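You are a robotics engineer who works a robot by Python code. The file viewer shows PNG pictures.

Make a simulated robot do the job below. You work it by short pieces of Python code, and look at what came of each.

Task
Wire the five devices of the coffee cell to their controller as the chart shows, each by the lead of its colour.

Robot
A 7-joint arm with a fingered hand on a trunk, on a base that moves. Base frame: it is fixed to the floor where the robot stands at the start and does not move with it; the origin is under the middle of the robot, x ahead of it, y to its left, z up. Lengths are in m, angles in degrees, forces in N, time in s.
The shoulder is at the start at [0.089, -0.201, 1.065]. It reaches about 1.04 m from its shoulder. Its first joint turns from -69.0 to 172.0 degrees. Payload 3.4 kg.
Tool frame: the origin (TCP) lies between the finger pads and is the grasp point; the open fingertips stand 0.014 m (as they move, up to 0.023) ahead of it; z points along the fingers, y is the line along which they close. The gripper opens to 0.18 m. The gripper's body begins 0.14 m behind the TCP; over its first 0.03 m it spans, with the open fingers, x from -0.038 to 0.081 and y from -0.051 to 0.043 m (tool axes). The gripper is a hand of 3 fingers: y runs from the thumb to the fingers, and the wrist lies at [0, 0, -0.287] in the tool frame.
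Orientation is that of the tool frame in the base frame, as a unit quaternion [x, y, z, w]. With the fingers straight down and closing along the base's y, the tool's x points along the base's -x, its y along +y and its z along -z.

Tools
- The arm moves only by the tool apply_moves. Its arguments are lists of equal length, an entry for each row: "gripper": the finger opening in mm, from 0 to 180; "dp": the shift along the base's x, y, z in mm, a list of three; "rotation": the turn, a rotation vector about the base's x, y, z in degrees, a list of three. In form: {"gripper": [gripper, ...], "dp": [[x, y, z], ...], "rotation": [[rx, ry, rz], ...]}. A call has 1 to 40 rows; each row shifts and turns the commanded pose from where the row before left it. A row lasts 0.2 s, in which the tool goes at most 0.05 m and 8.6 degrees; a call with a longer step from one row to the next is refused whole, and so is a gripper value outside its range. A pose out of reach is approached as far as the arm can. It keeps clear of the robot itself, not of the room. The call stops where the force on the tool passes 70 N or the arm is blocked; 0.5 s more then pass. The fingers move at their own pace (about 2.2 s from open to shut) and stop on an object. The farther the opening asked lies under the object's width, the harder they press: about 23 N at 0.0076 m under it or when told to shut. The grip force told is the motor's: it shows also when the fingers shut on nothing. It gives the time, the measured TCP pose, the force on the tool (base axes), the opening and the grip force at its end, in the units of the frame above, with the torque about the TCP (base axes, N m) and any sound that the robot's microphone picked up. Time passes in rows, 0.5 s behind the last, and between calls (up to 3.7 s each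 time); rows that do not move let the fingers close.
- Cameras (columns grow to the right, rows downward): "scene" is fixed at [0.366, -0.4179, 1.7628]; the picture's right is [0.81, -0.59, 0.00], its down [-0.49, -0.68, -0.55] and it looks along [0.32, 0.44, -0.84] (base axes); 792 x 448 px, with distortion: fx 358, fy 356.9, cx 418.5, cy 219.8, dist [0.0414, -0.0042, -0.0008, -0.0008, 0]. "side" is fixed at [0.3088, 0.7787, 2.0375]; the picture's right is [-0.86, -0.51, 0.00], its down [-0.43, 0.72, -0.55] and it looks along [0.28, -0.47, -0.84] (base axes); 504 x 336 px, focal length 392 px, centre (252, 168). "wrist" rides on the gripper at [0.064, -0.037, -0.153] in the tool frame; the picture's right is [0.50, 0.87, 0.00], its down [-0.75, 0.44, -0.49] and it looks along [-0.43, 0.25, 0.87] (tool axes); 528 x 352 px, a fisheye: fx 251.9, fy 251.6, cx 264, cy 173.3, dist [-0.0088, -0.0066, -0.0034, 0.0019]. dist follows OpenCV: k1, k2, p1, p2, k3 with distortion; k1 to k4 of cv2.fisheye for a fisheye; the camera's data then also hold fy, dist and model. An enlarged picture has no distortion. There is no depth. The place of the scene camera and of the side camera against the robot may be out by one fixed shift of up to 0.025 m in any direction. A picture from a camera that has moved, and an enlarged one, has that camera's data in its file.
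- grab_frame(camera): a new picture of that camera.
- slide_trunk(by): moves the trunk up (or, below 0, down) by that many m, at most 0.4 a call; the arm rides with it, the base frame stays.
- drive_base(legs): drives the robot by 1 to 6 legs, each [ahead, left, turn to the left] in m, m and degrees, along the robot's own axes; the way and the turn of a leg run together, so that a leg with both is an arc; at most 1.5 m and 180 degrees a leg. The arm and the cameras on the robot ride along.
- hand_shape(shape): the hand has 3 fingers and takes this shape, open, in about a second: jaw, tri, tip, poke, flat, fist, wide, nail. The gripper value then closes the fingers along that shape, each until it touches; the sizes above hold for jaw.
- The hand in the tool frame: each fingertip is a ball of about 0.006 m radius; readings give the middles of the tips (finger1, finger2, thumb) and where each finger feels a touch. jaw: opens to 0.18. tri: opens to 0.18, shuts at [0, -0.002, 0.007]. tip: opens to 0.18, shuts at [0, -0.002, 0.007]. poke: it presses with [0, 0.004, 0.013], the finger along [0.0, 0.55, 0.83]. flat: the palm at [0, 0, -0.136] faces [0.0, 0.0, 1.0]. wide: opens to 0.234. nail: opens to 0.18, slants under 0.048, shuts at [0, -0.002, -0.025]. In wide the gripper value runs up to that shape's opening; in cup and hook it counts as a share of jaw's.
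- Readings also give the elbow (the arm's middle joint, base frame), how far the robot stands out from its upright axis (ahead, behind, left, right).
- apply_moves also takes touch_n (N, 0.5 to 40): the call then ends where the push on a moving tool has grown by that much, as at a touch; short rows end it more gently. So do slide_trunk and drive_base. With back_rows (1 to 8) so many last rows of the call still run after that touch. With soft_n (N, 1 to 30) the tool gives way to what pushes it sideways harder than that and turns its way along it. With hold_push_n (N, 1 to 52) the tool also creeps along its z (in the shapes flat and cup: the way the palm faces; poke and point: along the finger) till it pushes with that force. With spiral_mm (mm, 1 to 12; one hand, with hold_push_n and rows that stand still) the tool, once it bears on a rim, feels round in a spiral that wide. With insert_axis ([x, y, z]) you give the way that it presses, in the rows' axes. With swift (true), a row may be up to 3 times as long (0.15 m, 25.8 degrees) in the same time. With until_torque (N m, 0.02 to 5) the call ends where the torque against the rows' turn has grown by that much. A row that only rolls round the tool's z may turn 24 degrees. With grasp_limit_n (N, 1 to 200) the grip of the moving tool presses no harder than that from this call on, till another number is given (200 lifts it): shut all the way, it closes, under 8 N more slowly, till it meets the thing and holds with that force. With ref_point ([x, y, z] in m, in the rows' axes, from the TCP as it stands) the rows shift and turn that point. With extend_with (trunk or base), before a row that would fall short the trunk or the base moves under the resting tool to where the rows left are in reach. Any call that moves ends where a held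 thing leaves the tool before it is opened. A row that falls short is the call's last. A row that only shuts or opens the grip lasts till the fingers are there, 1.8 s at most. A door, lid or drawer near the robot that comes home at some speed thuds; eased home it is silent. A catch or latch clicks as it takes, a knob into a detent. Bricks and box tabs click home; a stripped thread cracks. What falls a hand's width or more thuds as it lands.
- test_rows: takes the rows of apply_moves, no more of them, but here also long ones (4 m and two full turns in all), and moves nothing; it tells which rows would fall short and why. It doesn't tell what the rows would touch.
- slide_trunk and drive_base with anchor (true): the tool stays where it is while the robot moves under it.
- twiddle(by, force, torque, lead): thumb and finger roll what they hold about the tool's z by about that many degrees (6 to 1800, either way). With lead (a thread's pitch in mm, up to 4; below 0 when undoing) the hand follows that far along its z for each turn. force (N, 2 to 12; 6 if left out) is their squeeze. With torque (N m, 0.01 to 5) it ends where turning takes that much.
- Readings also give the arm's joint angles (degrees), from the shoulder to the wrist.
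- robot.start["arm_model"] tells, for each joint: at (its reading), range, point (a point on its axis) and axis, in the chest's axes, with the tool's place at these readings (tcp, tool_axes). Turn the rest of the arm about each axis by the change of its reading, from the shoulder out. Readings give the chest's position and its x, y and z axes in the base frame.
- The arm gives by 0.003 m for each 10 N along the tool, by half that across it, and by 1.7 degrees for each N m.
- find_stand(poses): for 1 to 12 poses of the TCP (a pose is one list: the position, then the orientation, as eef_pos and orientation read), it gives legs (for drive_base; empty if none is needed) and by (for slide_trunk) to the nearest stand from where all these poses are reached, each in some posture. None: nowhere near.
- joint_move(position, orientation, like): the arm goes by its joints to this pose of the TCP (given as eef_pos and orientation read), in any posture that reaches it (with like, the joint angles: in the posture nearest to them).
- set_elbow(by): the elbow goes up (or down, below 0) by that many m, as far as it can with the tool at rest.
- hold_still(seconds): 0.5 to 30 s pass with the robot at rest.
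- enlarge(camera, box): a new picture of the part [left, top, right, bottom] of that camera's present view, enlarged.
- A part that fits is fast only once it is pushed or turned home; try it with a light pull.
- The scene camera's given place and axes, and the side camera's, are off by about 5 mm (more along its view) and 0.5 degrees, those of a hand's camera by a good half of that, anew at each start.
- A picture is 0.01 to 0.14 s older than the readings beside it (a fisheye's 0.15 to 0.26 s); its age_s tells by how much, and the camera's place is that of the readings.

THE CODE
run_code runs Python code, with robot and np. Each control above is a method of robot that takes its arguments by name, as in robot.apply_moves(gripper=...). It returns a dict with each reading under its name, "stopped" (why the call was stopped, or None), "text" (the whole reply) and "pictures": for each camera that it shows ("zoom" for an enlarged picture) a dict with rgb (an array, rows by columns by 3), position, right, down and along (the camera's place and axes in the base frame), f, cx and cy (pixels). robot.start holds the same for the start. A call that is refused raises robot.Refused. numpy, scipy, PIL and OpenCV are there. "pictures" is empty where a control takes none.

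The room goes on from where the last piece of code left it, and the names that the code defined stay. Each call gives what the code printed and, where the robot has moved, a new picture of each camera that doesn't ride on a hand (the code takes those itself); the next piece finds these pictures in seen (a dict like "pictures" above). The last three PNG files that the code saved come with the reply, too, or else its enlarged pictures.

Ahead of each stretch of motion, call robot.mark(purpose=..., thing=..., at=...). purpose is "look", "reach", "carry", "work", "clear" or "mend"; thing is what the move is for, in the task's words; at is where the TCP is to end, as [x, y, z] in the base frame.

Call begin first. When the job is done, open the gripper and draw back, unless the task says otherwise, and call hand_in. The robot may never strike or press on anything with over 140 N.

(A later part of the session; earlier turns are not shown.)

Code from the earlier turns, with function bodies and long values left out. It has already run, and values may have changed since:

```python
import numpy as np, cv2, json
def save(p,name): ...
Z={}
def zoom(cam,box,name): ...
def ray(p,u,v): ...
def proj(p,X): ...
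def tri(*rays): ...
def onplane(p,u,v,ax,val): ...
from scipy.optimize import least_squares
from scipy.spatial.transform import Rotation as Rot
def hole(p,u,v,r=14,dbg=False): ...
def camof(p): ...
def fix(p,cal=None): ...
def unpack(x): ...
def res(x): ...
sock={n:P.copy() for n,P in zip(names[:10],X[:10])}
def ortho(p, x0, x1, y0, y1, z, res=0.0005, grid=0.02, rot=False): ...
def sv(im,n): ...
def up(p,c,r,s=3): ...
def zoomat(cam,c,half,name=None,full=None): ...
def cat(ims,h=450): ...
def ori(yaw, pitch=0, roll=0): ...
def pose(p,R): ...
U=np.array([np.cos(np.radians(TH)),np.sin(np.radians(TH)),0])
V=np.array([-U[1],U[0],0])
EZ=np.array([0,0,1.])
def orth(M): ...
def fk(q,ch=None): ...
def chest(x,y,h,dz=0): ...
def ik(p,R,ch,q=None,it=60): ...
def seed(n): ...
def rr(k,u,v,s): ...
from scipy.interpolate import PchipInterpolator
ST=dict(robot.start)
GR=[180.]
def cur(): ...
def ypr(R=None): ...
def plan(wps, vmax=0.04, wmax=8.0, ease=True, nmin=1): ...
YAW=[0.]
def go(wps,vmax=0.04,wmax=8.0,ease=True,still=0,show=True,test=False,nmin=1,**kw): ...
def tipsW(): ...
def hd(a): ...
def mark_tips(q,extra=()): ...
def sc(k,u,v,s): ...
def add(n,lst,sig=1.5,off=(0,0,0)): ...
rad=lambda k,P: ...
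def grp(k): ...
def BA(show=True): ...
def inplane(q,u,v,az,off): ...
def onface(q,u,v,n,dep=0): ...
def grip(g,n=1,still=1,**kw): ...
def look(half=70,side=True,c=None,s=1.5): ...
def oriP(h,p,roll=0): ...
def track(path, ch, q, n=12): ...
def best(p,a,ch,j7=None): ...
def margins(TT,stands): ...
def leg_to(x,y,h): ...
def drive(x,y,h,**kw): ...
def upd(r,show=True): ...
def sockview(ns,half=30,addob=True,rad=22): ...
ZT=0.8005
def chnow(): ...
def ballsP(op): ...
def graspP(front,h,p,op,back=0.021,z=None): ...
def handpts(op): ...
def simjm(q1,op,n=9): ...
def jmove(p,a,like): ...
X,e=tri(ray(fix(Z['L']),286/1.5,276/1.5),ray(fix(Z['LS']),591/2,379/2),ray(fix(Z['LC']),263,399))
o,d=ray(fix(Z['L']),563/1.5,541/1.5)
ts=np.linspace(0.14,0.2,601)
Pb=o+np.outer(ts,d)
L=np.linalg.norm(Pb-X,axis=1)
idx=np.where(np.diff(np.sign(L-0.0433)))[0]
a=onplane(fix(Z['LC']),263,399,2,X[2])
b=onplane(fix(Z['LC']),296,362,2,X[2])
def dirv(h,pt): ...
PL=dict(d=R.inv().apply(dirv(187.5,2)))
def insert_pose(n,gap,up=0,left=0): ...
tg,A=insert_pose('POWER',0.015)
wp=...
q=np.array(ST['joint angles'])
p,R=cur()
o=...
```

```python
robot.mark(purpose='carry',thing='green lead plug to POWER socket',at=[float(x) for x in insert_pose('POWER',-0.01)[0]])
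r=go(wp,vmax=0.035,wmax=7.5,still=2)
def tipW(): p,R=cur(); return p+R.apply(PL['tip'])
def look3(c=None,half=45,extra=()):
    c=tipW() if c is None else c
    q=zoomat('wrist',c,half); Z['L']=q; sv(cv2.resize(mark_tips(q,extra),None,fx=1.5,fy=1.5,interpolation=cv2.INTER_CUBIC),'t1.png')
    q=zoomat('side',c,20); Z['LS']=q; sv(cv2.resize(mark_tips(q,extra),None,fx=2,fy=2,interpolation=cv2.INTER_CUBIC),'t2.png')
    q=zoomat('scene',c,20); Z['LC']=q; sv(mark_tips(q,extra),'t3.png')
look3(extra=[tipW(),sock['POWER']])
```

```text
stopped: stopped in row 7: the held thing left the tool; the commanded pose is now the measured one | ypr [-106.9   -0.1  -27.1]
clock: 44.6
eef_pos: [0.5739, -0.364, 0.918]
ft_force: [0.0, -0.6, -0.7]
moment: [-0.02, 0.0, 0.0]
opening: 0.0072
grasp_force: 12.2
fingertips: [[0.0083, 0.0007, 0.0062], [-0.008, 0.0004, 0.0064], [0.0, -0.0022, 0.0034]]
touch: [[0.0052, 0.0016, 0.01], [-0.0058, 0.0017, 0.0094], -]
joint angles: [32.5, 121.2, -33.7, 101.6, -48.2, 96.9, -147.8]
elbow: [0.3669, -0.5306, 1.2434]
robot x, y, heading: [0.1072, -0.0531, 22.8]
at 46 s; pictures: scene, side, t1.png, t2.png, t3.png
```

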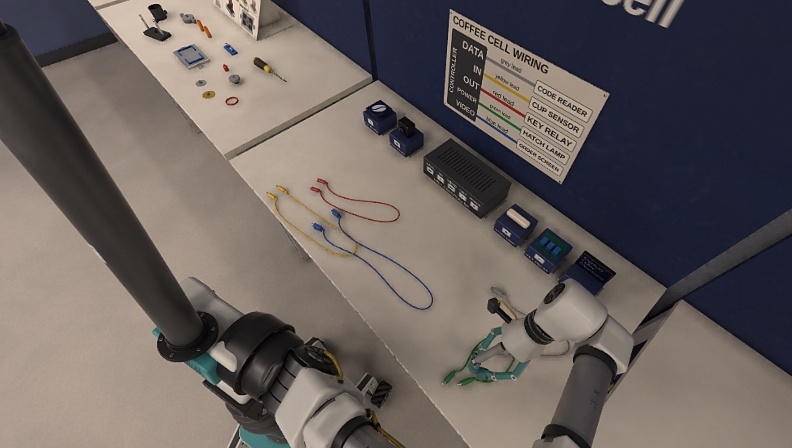

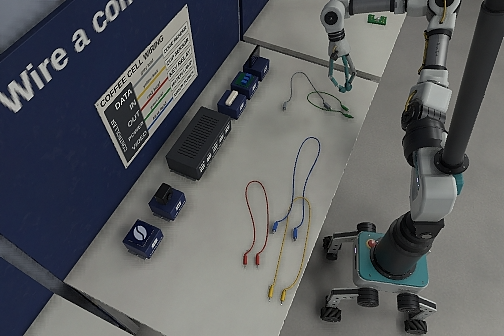

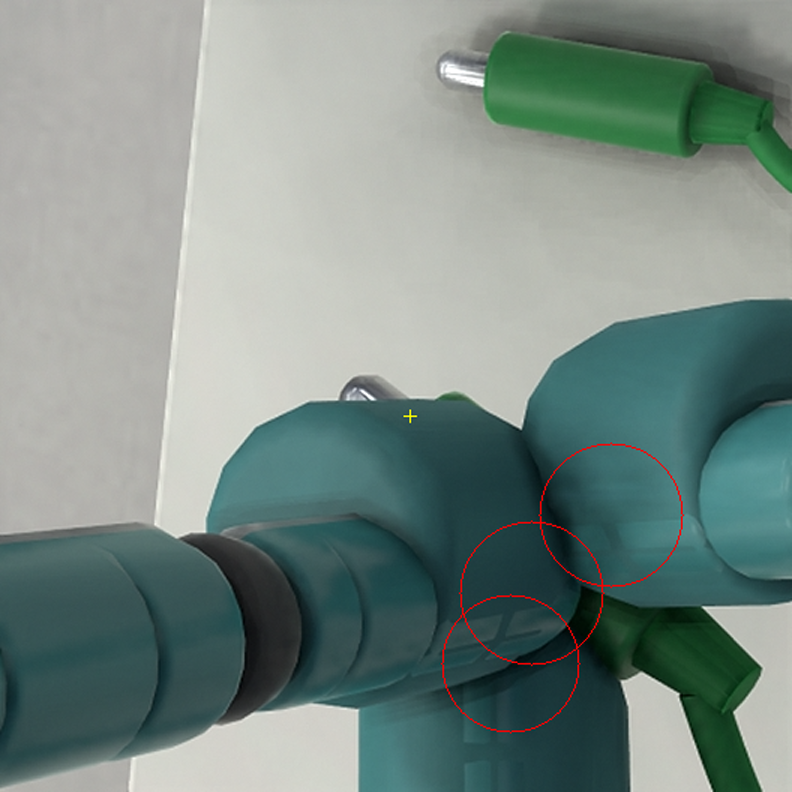

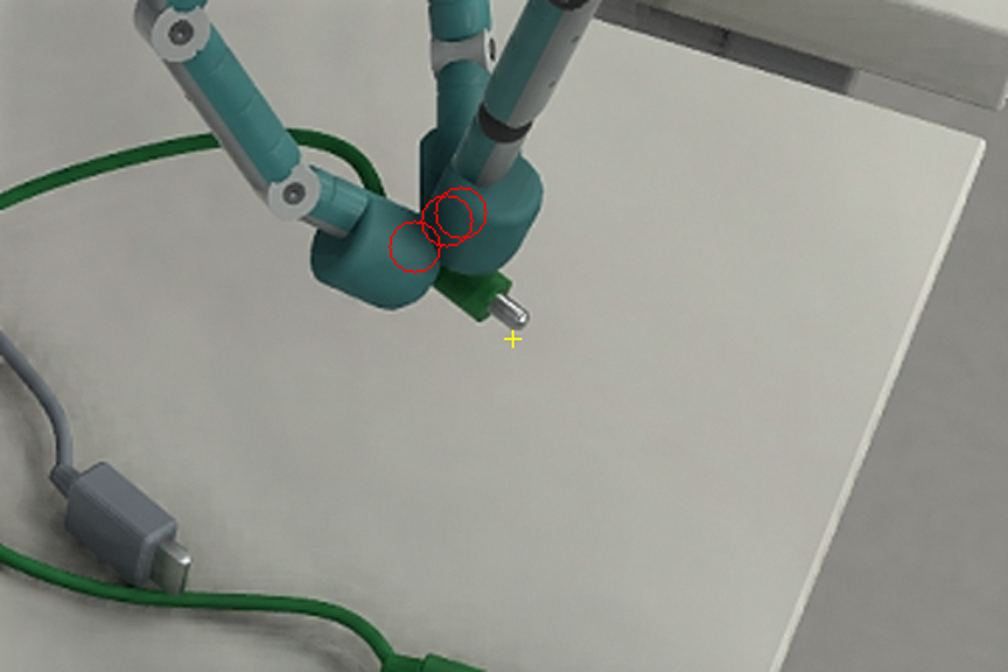

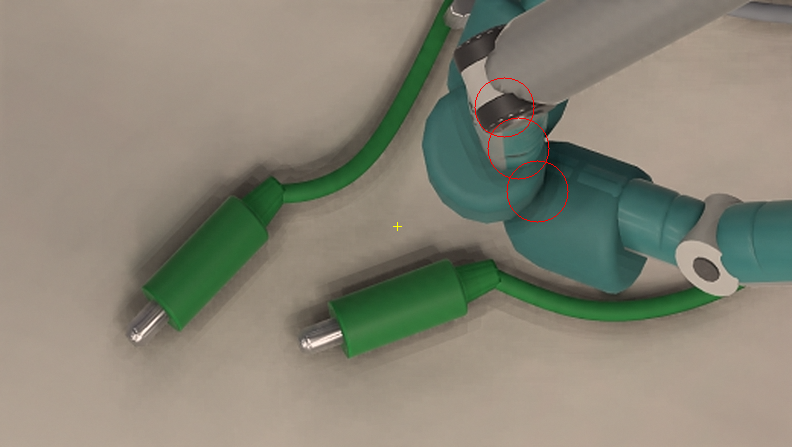

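```python
YAW[0]=253; 
look3(c=np.array([0.55,-0.355,0.807]),half=60)
print(r['text'])
```

```text
clock: 44.6
eef_pos: [0.5739, -0.364, 0.918]
orientation: [0.781, 0.579, -0.139, -0.189]
ft_force: [0.0, -0.6, -0.7]
moment: [-0.02, 0.0, 0.0]
opening: 0.0072
grasp_force: 12.2
shape: jaw
fingertips: [[0.0083, 0.0007, 0.0062], [-0.008, 0.0004, 0.0064], [0.0, -0.0022, 0.0034]]
touch: [[0.0052, 0.0016, 0.01], [-0.0058, 0.0017, 0.0094], -]
joint angles: [32.5, 121.2, -33.7, 101.6, -48.2, 96.9, -147.8]
elbow: [0.3669, -0.5306, 1.2434]
joints allow a turn about the tool's z of: [340.0, -30.0]
trunk travel left (down, up): [-0.176, 0.366]
robot x, y, heading: [0.1072, -0.0531, 22.8]
stands out: [0.464, 0.288, 0.253, 0.665]
chest position: [0.1757, -0.0329, 1.0675]
chest axes: [[0.8949, 0.3794, -0.2348], [-0.3889, 0.9213, 0.0065], [0.2188, 0.0855, 0.972]]
stopped in row 7: the held thing left the tool; the commanded pose is now the measured one
at 46 s; pictures: t1.png, t2.png, t3.png
```

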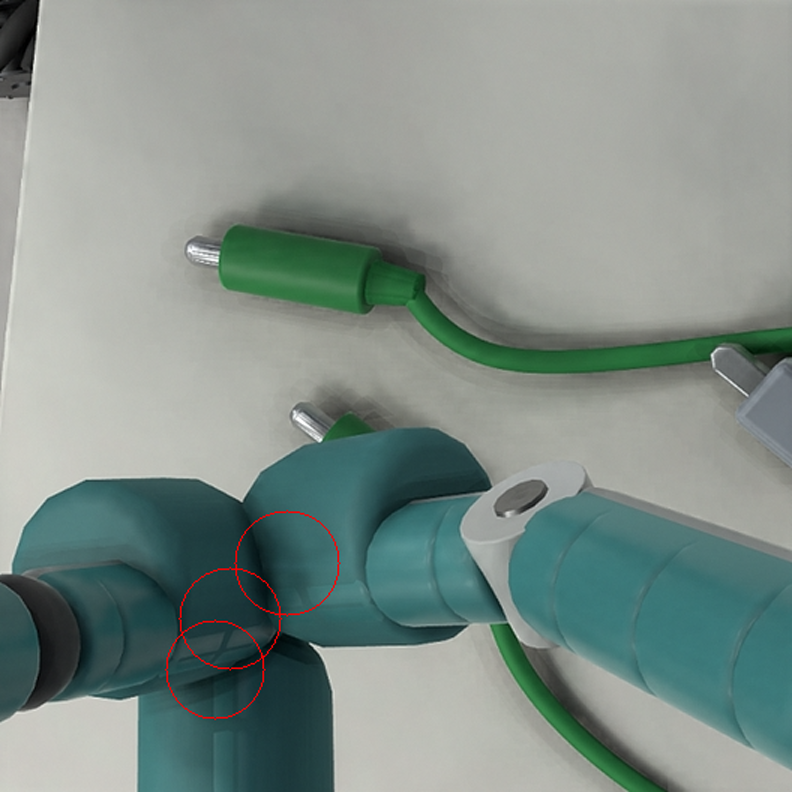

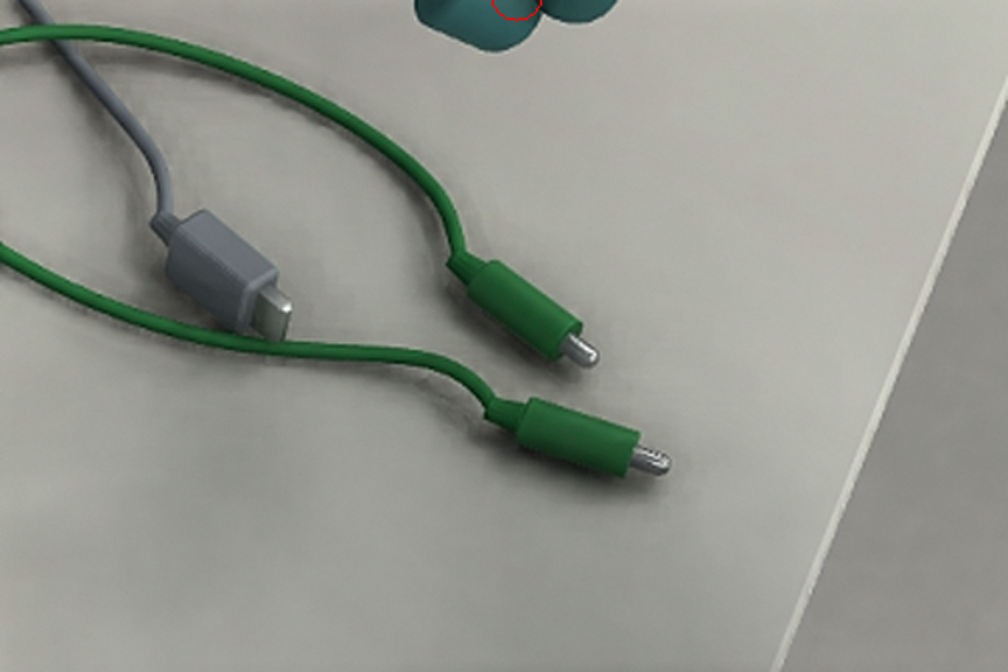

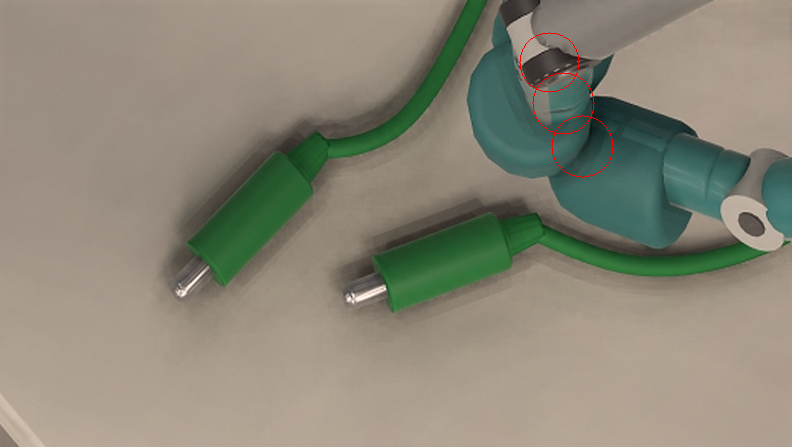

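```python
def pl(k,u,v,s=1,z=0.807): return onplane(fix(Z[k]),(u+.5)/s-.5,(v+.5)/s-.5,2,z)
def head(a,b): d=a-b; return np.degrees(np.arctan2(d[1],d[0]))%360
for n,(t,b) in dict(B=(pl('LC',353,298),pl('LC',540,226)),Bs=(pl('LS',589,358,2),pl('LS',455,263,2)),A=(pl('LC',183,290),pl('LC',322,143)),Aw=(pl('L',201,251,1.5),pl('L',420,289,1.5))).items(): print(n,t,b,head(t,b),np.linalg.norm(t-b))
print('B tip wrist',pl('L',305,418,1.5))
# grip frame: plug axis heading h, hand tilted back th, rolled rho (>0: leans right, thumb up)
def G(h,th,rho): return [h-180,-th,-rho]
Rg=ori(*G(0,40,-20)); print(Rg.as_matrix())
ch=chnow()
rng=np.random.default_rng(0)
def postures(p,a,ch,n=14,zmin=0.97):
    out=[]
    for i in range(n):
        s=np.array([rng.uniform(-50,60),rng.uniform(90,140),rng.uniform(-40,60),rng.uniform(60,125),rng.uniform(-150,30),rng.uniform(10,100),rng.uniform(-160,160)])
        q,err,mg,el=ik(np.array(p),ori(*a),ch,s,45)
        if err<0.002 and el[2]>zmin and not any(np.abs(q-o[0]).max()<25 for o in out): out.append((q.round(0),round(mg),el.round(2)))
    return sorted(out,key=lambda o:-o[1])
for n,(p_,a) in dict(B=([0.545,-0.365,0.815],G(165,40,-20)),A=([0.525,-0.335,0.815],G(186,40,-20)),A2=([0.6,-0.28,0.815],G(227,40,-20)),POWER=(sock['POWER']-0.02*U,G(6,40,0)),POWER2=(sock['POWER']-0.02*U,G(6,40,25)),LAMP=(sock['LAMP']-0.02*U,G(6,40,0))).items():
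    print(n)
    for o in postures(p_,a,ch)[:3]: print('   ',*o)
```

```text
B [ 0.5329 -0.3589  0.807 ] [ 0.5748 -0.3719  0.807 ] 162.79892852507598 0.04388825138437664
Bs [ 0.5329 -0.3575  0.807 ] [ 0.5739 -0.3692  0.807 ] 164.08674461524166 0.04268901739447722
A [ 0.5044 -0.336   0.807 ] [ 0.5475 -0.3308  0.807 ] 186.89552046364904 0.04336188195692451
Aw [ 0.5068 -0.3349  0.807 ] [ 0.5496 -0.3299  0.807 ] 186.64093632292173 0.043083475440099224
B tip wrist [ 0.5353 -0.358   0.807 ]
[[ 0.766   0.      0.6428]
 [ 0.2198 -0.9397 -0.262 ]
 [ 0.604   0.342  -0.7198]]
B
    [  9. 124. -49.  97. -24.  82.  82.] 23 [ 0.43 -0.5   1.25]
A
    [  8. 117. -33. 101. -42.  89.  87.] 26 [ 0.44 -0.52  1.22]
A2
    [-30. 131.   9.  94. -50.  95.  68.] 16 [ 0.56 -0.4   1.22]
POWER
    [  91.   51.  -68.  105. -131.   87.  -25.] 28 [ 0.62 -0.36  1.02]
    [ -41.  139.   46.  102. -110.   56.   -5.] 8 [ 0.6  -0.32  1.23]
POWER2
    [ -35.  129.   36.  106. -112.   31.    5.] 18 [ 0.57 -0.39  1.21]
    [ -26.  138.    8.  120.   15.  -23. -115.] 9 [ 0.56 -0.36  1.27]
    [-24. 147.   0. 116.  -6. -16. -88.] 0 [ 0.55 -0.31  1.3 ]
LAMP
    [ -27.  126.   28.  107. -110.   47.  -16.] 21 [ 0.55 -0.42  1.23]
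at 46 s; pictures: none, as the robot has not moved
```

```python
def tipsT(op):
    r=op/2+6; return np.array([hd(30)*(r+0.9),hd(150)*(r+0.9),hd(-90)*r])/1000+[0,0,0.0073]
def pinch(front,h,th,rho,dia,back,op):
    # TCP such that thumb and the rear finger (finger2) meet the barrel from both sides; both stand on the bench at opening op
    Rn=ori(*G(h,th,rho)); l=hd(h+90)
    for oc in np.arange(40,0,-0.1):
        T_=Rn.apply(tipsT(oc))
        if (T_[2]-T_[1])@l<=dia+0.012: break
    c=np.array(front,float)-back*hd(h)-l*((T_[2]+T_[1])@l)/2-hd(h)*(T_[2]@hd(h))
    T0=Rn.apply(tipsT(op)); c[2]=ZT+0.006-T0[:,2].min()
    rel=(c+T0-front); print('contact opening',round(oc,1),'pre tips (along,left,z)',np.round(np.c_[rel@hd(h),rel@l,rel[:,2]+front[2]-ZT]*1000,1).tolist())
    return c,oc
hB=163.3; fB=np.array([0.5335,-0.3585,0.807])-0.0073*hd(hB)
AB=G(hB,40,-21); tg,oc=pinch(fB,hB,40,-21,0.013,0.015,27)
pre=tg+[0,0,0.06]-0.01*hd(hB)
q1,err,mg,el=ik(pre,ori(*AB),chnow(),[15,124,-45,100,-30,85,82],60); print(q1.round(0),err,mg); simjm(q1,7)
```

```text
contact opening 18.5 pre tips (along,left,z) [[-1.5, -7.2, 27.2], [-28.5, -15.3, 6.0], [-15.0, 16.5, 6.0]]
[ 16. 124. -47.  93. -24.  91.  86.] 1.593480397186805e-16 22.679506564466962
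   [ 0.574 -0.364  0.918] [-107.    0.  -27.] elbow [ 0.37 -0.53  1.25] lowest 0.902
   [ 0.571 -0.362  0.912] [-143.   15.  -26.] elbow [ 0.37 -0.53  1.25] lowest 0.895
   [ 0.569 -0.361  0.907] [-176.   28.  -17.] elbow [ 0.38 -0.53  1.25] lowest 0.888
   [ 0.568 -0.361  0.901] [156.  35.  -2.] elbow [ 0.38 -0.52  1.25] lowest 0.883
   [ 0.568 -0.361  0.896] [128.  34.  16.] elbow [ 0.39 -0.52  1.25] lowest 0.88
   [ 0.568 -0.362  0.891] [98. 24. 33.] elbow [ 0.39 -0.52  1.26] lowest 0.873
   [ 0.569 -0.365  0.885] [58.  2. 41.] elbow [ 0.4  -0.51  1.26] lowest 0.866
   [ 0.572 -0.368  0.88 ] [ 16. -24.  37.] elbow [ 0.4  -0.51  1.26] lowest 0.862
   [ 0.574 -0.372  0.874] [-17. -40.  21.] elbow [ 0.41 -0.51  1.26] lowest 0.858
at 46 s; pictures: none, as the robot has not moved
```

```python
ANG=[None]
def plan(wps,vmax=0.04,wmax=8.0,ease=True,nmin=1):
    p0,R_=cur(); a0=np.array(ANG[0],float)
    # nearest angles to the measured orientation
    a0=least_squares(lambda a:np.r_[(ori(*a)*R_.inv()).as_rotvec(degrees=True),0.02*(a-a0)],a0).x
    K=[np.r_[p0,a0,GR[0]]]
    for p,a,g in wps: K.append(np.r_[K[-1][:3] if p is None else p,K[-1][3:6] if a is None else a,K[-1][6] if g is None else g])
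    K=np.array(K,float)
    def cost(Q):
        Rs=Rot.concatenate([ori(*q[3:6]) for q in Q]); w=np.degrees((Rs[1:]*Rs[:-1].inv()).magnitude()); d=np.diff(Q,axis=0)
        return np.maximum.reduce([np.linalg.norm(d[:,:3],axis=1)/vmax,w/wmax,np.abs(d[:,6])/16,np.full(len(d),1e-6)])
    s=np.r_[0,np.cumsum([cost(np.linspace(K[i],K[i+1],9)).sum()+1e-3 for i in range(len(K)-1)])]
    f=PchipInterpolator(s,K) if len(K)>2 else (lambda t:K[0]+np.outer(t/s[-1],K[1]-K[0]))
    ss=np.linspace(0,s[-1],200); c=np.r_[0,np.cumsum(cost(f(ss)))]
    n=max(nmin,int(np.ceil(c[-1]-1e-3+(1.3 if ease and c[-1]>2 else 0)))); w=np.ones(n)
    if ease and n>=4: w[0]=0.5; w[-1]=0.35; w[-2]=0.85
    Q=f(np.interp(np.r_[0,np.cumsum(w)]/w.sum()*c[-1],c,ss)); Rs=[R_]+[ori(*q[3:6]) for q in Q[1:]]
    rows=dict(gripper=[float(np.clip(g,0,180)) for g in Q[1:,6]],dp=(np.diff(Q[:,:3],axis=0)*1000).tolist(),rotation=[(Rs[i+1]*Rs[i].inv()).as_rotvec(degrees=True).tolist() for i in range(n)])
    return rows,Q
def go(wps,vmax=0.04,wmax=8.0,ease=True,still=0,show=True,test=False,nmin=1,**kw):
    rows,Q=plan(wps,vmax,wmax,ease,nmin); n=len(rows['dp'])
    for i in range(still): rows['gripper'].append(rows['gripper'][-1]); rows['dp'].append([0,0,0]); rows['rotation'].append([0,0,0])
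    if test: t=robot.test_rows(**rows)['text']; print(len(rows['dp']),t.split('\n')[0]); return 'every row' in t
    r=robot.apply_moves(**rows,**kw); ST.update({k:v for k,v in r.items() if k!='pictures'})
    i=n if not r.get('stopped') else int(np.argmin(np.linalg.norm(Q[:,:3]-cur()[0],axis=1)+0.002*np.array([np.degrees((ori(*q[3:6])*cur()[1].inv()).magnitude()) for q in Q])))
    GR[0]=float(Q[i,6]); ANG[0]=Q[i,3:6]; return upd(r,show or bool(r.get('stopped')))
def jmove(p,a,like):
    r=robot.joint_move(position=[float(x) for x in p],orientation=[float(x) for x in ori(*a).as_quat()],like=[float(x) for x in like]); ANG[0]=np.array(a,float); return upd(r)
def drive(x,y,h,**kw):
    h0=ST['robot x, y, heading'][2]; r=robot.drive_base(legs=[leg_to(x,y,h)],**kw); upd(r)
    if not kw.get('anchor'): ANG[0]=np.array(ANG[0])+[ST['robot x, y, heading'][2]-h0,0,0]
    return r
robot.mark(purpose='mend',thing='green lead plug that slipped out',at=[float(x) for x in tg])
r=jmove(pre,AB,q1); GR[0]=14
r=go([(tg+[0,0,0.02],AB,27),(tg+[0,0,0.013],AB,27)],vmax=0.02,still=2); print(tg); look3(c=fB-0.012*hd(hB)+[0,0,0.006],half=55)
```

```text
stopped: None | ypr [-16.8 -40.   21.1]
clock: 50.7
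eef_pos: [0.569, -0.3692, 0.878]
ft_force: [-0.1, -0.4, 0.0]
moment: [-0.01, 0.03, -0.02]
opening: 0.0
grasp_force: 11.6
fingertips: [[0.0045, 0.0041, 0.0073], [-0.0052, 0.0031, 0.0075], [0.0002, -0.002, 0.0059]]
joint angles: [15.6, 125.1, -47.6, 93.7, -24.0, 90.8, 86.0]
elbow: [0.4076, -0.502, 1.2697]
robot x, y, heading: [0.1073, -0.0529, 22.8]
stopped: None | ypr [-16.8 -40.   21.1]
clock: 52.0
eef_pos: [0.5591, -0.3667, 0.8332]
ft_force: [-0.8, 0.1, 0.0]
mean force: [0.16, 0.28, 0.32]
moment: [0.03, -0.03, -0.03]
opening: 0.0274
grasp_force: 0.1
fingertips: [[0.0169, 0.0099, 0.0072], [-0.0171, 0.0098, 0.0072], [-0.0004, -0.0188, 0.0071]]
joint angles: [14.3, 121.8, -49.3, 95.4, -25.9, 85.4, 85.6]
elbow: [0.4126, -0.5093, 1.25]
robot x, y, heading: [0.1072, -0.0529, 22.8]
[ 0.5593 -0.3665  0.8187]
at 52 s; pictures: scene, side, t1.png, t2.png, t3.png
```

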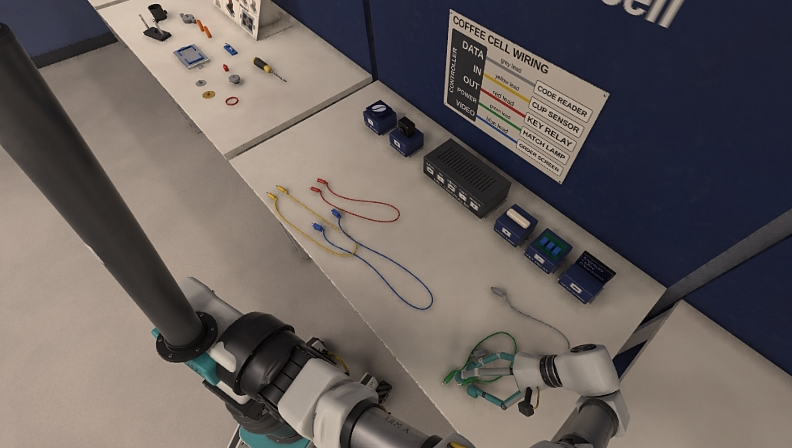

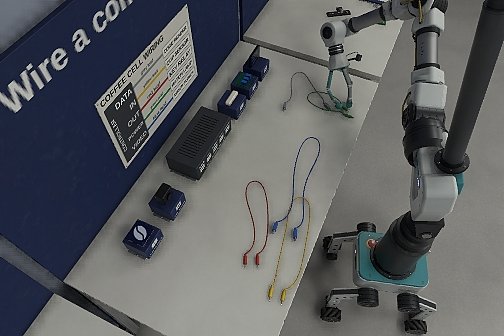

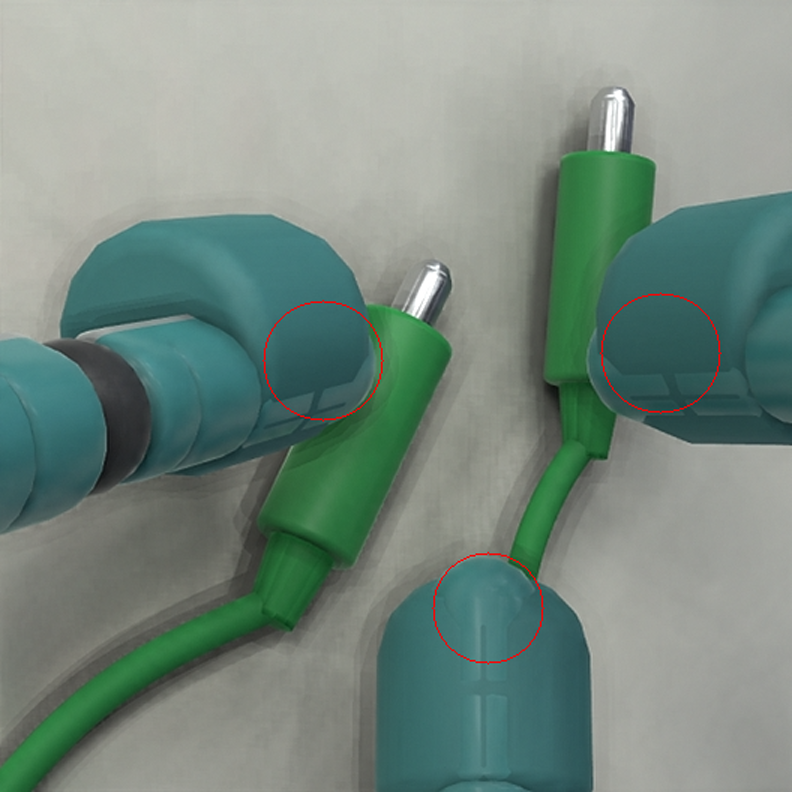

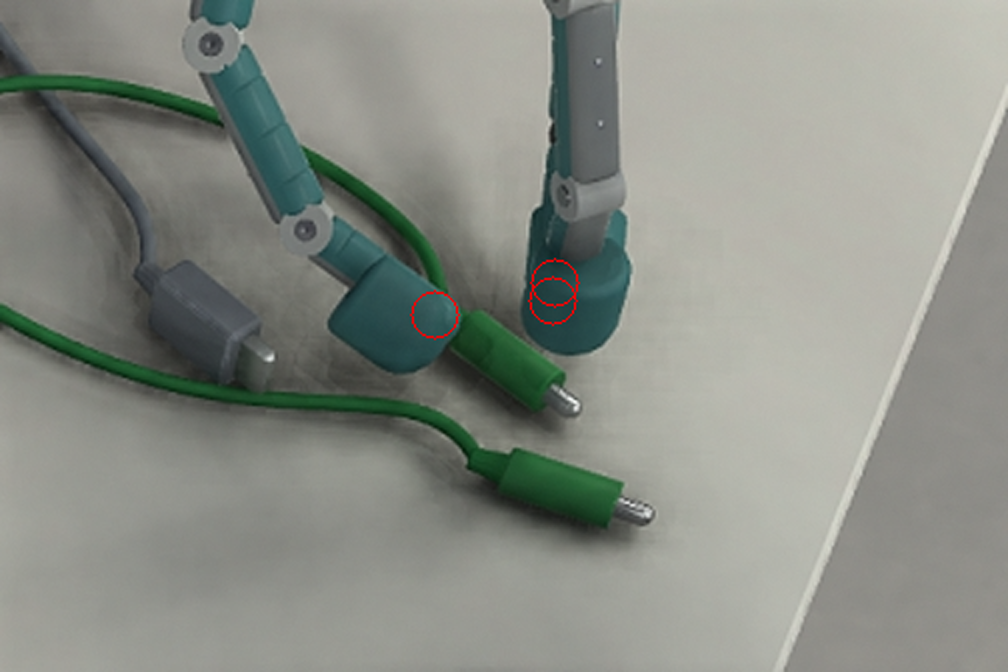

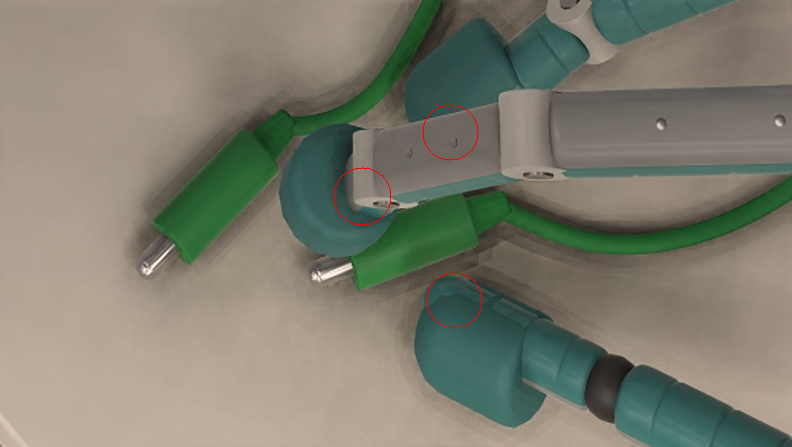

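```python
t_,b_=pl('L',432,281,1.5),pl('L',274,610,1.5); print(t_,b_,head(t_,b_),np.linalg.norm(t_-b_))
print('A',pl('L',612,108,1.5),pl('L',584,452,1.5))
hB=head(t_,b_); fB=t_-0.0073*hd(hB); AB=G(hB,40,-21); tg,oc=pinch(fB,hB,40,-21,0.013,0.015,27); print(tg)
r=go([(tg+[0,0,0.004],AB,27),(tg-[0,0,0.003],AB,27)],vmax=0.003,ease=False,touch_n=2.0); print(tipsW()); look3(c=fB-0.012*hd(hB)+[0,0,0.006],half=55)
```

```text
[ 0.5355 -0.3592  0.807 ] [ 0.5755 -0.3722  0.807 ] 161.98613373536566 0.0421584625317435
A [ 0.5075 -0.3372  0.807 ] [ 0.5496 -0.3326  0.807 ]
contact opening 18.5 pre tips (along,left,z) [[-1.5, -7.2, 27.2], [-28.5, -15.3, 6.0], [-15.0, 16.5, 6.0]]
[ 0.561  -0.3678  0.8187]
stopped: stopped in row 6: the force on the tool changed by as much as was asked; the commanded pose now lies on the row's line, as far along as the tool got | ypr [-17.7 -40.1  20.9]
clock: 53.9
eef_pos: [0.5606, -0.367, 0.8201]
ft_force: [1.6, -0.1, 2.1]
moment: [-0.01, 0.01, 0.02]
opening: 0.0267
grasp_force: 0.1
fingertips: [[0.0169, 0.0099, 0.0072], [-0.0171, 0.0098, 0.0072], [-0.0004, -0.0188, 0.0071]]
touch: [-, -, [-0.0035, -0.0206, 0.0139]]
joint angles: [13.8, 120.8, -49.9, 95.1, -25.8, 84.2, 85.9]
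elbow: [0.4178, -0.5139, 1.2436]
robot x, y, heading: [0.1072, -0.0529, 22.8]
[[ 0.5461 -0.3547  0.8287]
 [ 0.5732 -0.3552  0.8081]
 [ 0.5518 -0.3805  0.8081]]
at 54 s; pictures: scene, side, t1.png, t2.png, t3.png
```

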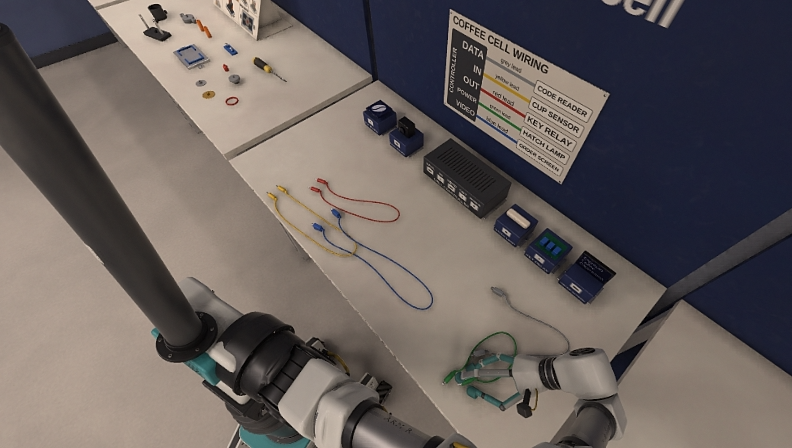

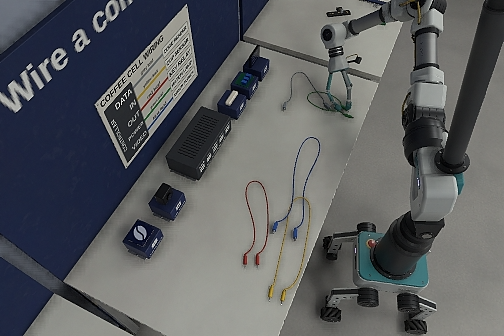

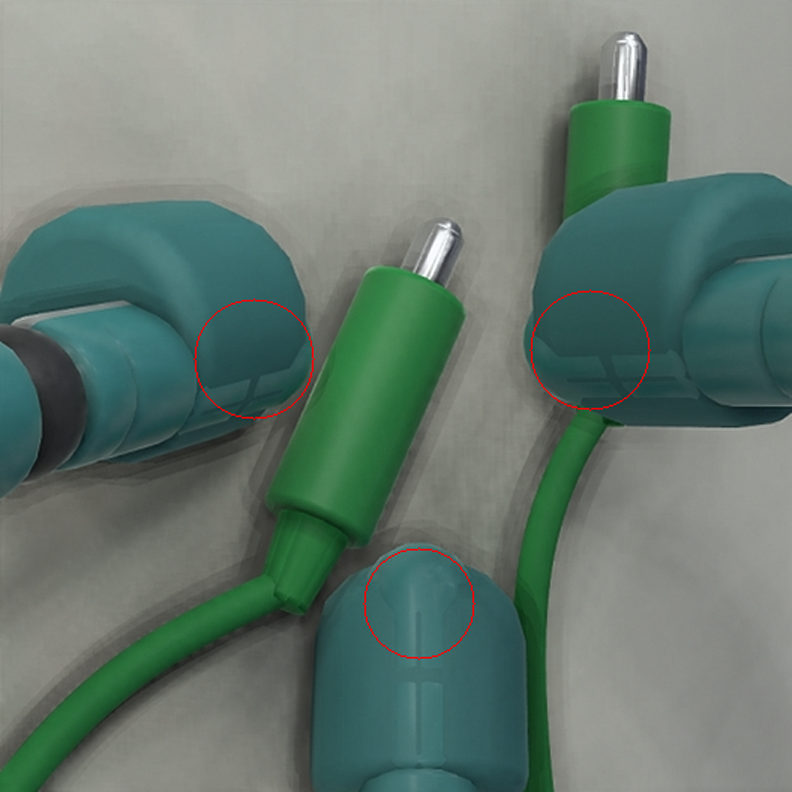

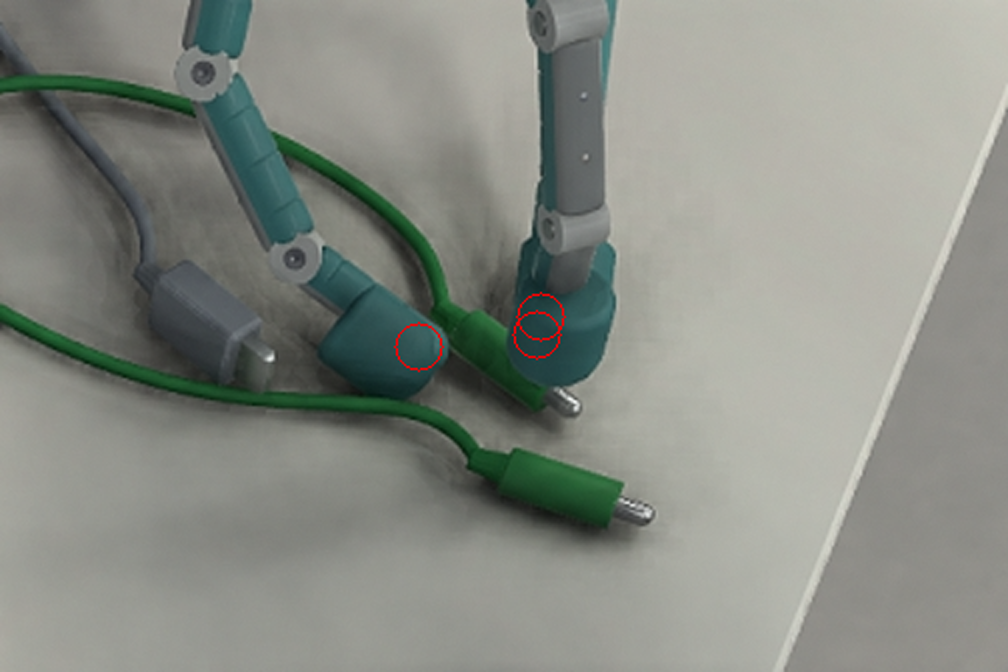

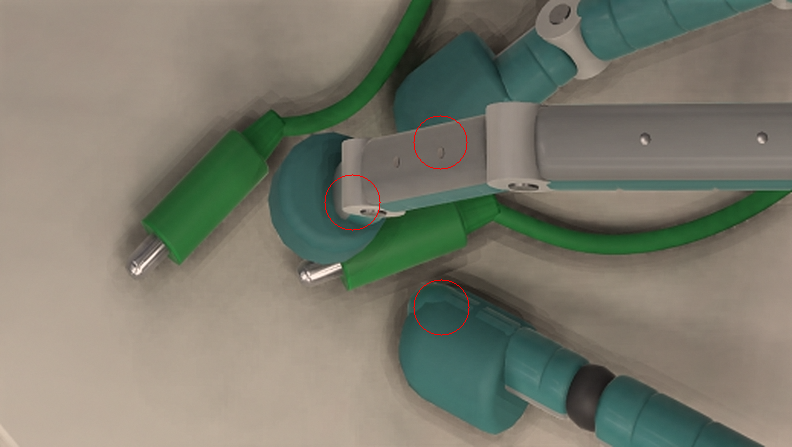

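```python
r=upd(robot.apply_moves(gripper=[22,17,12,12,12],dp=[[0,0,-0.8],[0,0,-0.9],[0,0,0],[0,0,0],[0,0,0]],rotation=[[0,0,0]]*5,grasp_limit_n=20)); GR[0]=12
print(tipsW()); look3(c=fB-0.012*hd(hB)+[0,0,0.006],half=55)
```

```text
stopped: None | ypr [-17.9 -40.3  20.9]
clock: 55.7
eef_pos: [0.5607, -0.3675, 0.8188]
ft_force: [0.5, -0.2, 4.4]
mean force: [0.41, -0.37, 3.12]
moment: [0.01, 0.02, 0.0]
opening: 0.0122
grasp_force: 4.9
fingertips: [[0.0036, 0.0011, 0.0045], [-0.0045, 0.0076, 0.0055], [0.0001, -0.0103, 0.0062]]
touch: [[0.0015, 0.0009, 0.0088], [-0.0049, 0.0028, 0.0081], [-0.0018, -0.0064, 0.0079]]
joint angles: [13.7, 120.5, -49.8, 94.9, -25.8, 84.1, 85.8]
elbow: [0.4159, -0.512, 1.2409]
robot x, y, heading: [0.1072, -0.0529, 22.8]
[[ 0.5558 -0.3644  0.8182]
 [ 0.5635 -0.3583  0.8149]
 [ 0.5544 -0.3738  0.8108]]
at 56 s; pictures: scene, side, t1.png, t2.png, t3.png
```

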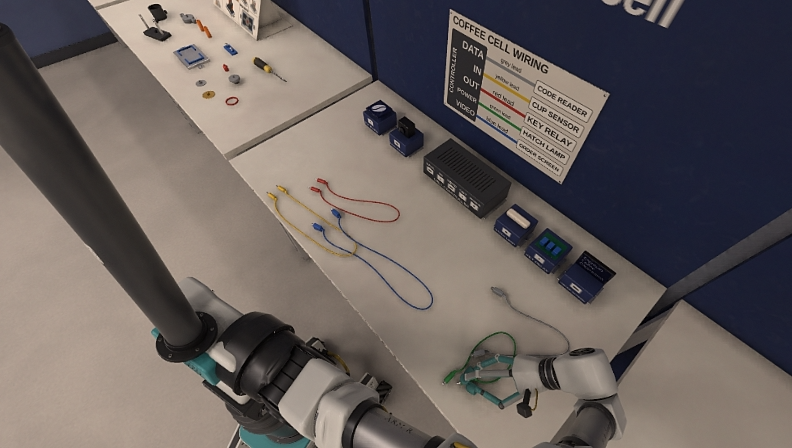

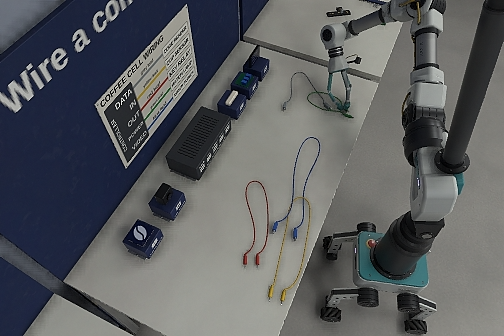

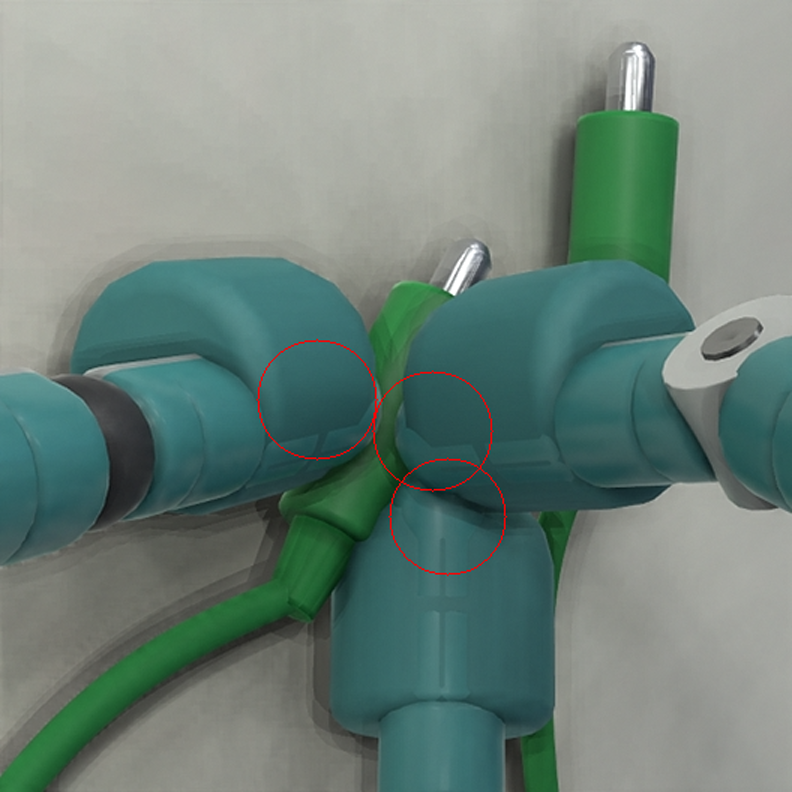

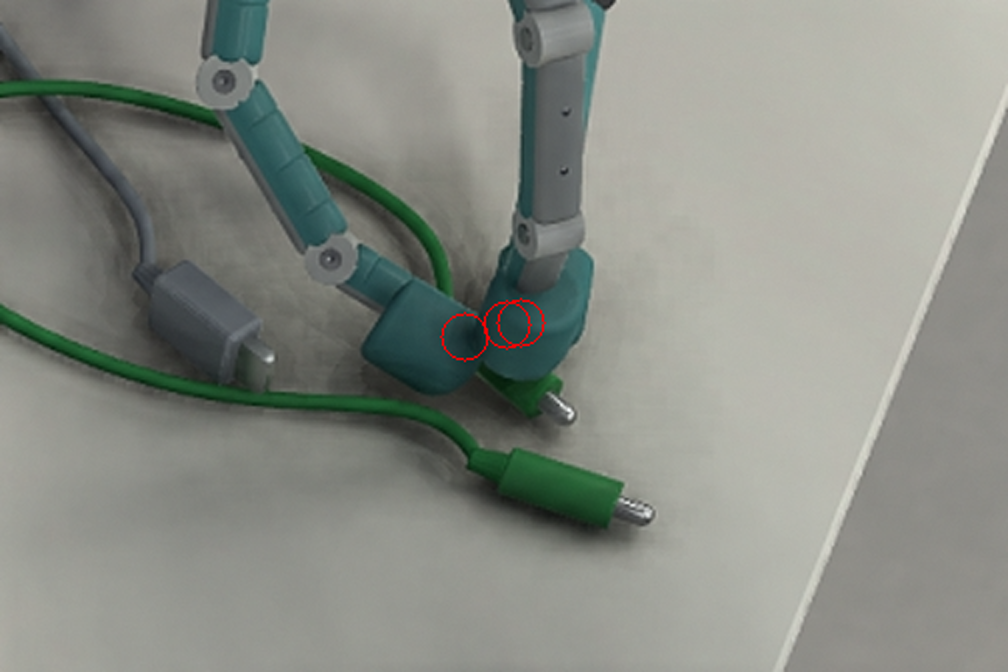

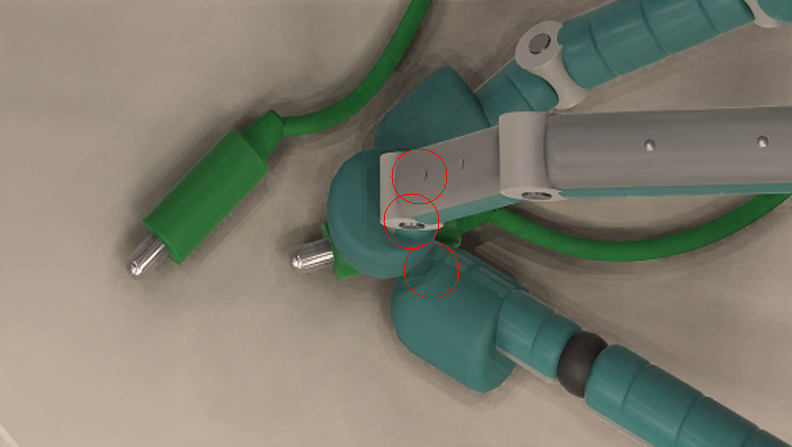

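```python
t_,b_=pl('L',468,261,1.5),pl('L',295,600,1.5); print(t_,b_,head(t_,b_),np.linalg.norm(t_-b_))
hB=head(t_,b_); fB=t_-0.0073*hd(hB)
def upright(front,h,dia,back):
    rc=(dia+0.012-0.0005)/1.5; yc=-rc+0.006+dia/2   # plug axis in tool y
    c=np.array(front,float)-back*hd(h)+hd(h+90)*yc; c[2]=ZT+0.0074+0.0072; return c
tg=upright(fB,hB,0.013,0.0145); print(tg); p,R=cur()
wp=[(p+[0,0,0.003],G(hB,38,-20),26),((p+tg)/2+[0,0,0.007],G(hB,18,-9),28),(tg+[0,0,0.005],G(hB,0,0),28)]
if go(wp,test=True):
    r=go(wp,still=2); print(tipsW()); look3(c=fB-0.012*hd(hB)+[0,0,0.003],half=55)
```

```text
[ 0.5346 -0.3544  0.807 ] [ 0.5745 -0.3701  0.807 ] 158.45787110302092 0.04282906416027491
[ 0.5563 -0.3588  0.8151]
8 every row is in reach
stopped: None | ypr [-21.6   0.4  -0. ]
clock: 57.9
eef_pos: [0.5557, -0.3589, 0.8178]
ft_force: [-0.6, -0.1, -0.7]
mean force: [-0.47, -0.32, -0.32]
moment: [-0.01, 0.02, 0.0]
opening: 0.0293
grasp_force: 0.0
fingertips: [[0.0168, 0.0092, 0.0067], [-0.018, 0.0101, 0.0072], [0.0, -0.0211, 0.007]]
joint angles: [27.4, 144.4, -52.3, 130.2, -53.4, 42.2, 125.2]
elbow: [0.3072, -0.4499, 1.3571]
robot x, y, heading: [0.1072, -0.0529, 22.8]
[[ 0.5435 -0.3442  0.811 ]
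 [ 0.5762 -0.3561  0.8107]
 [ 0.548  -0.3785  0.8108]]
at 58 s; pictures: scene, side, t1.png, t2.png, t3.png
```

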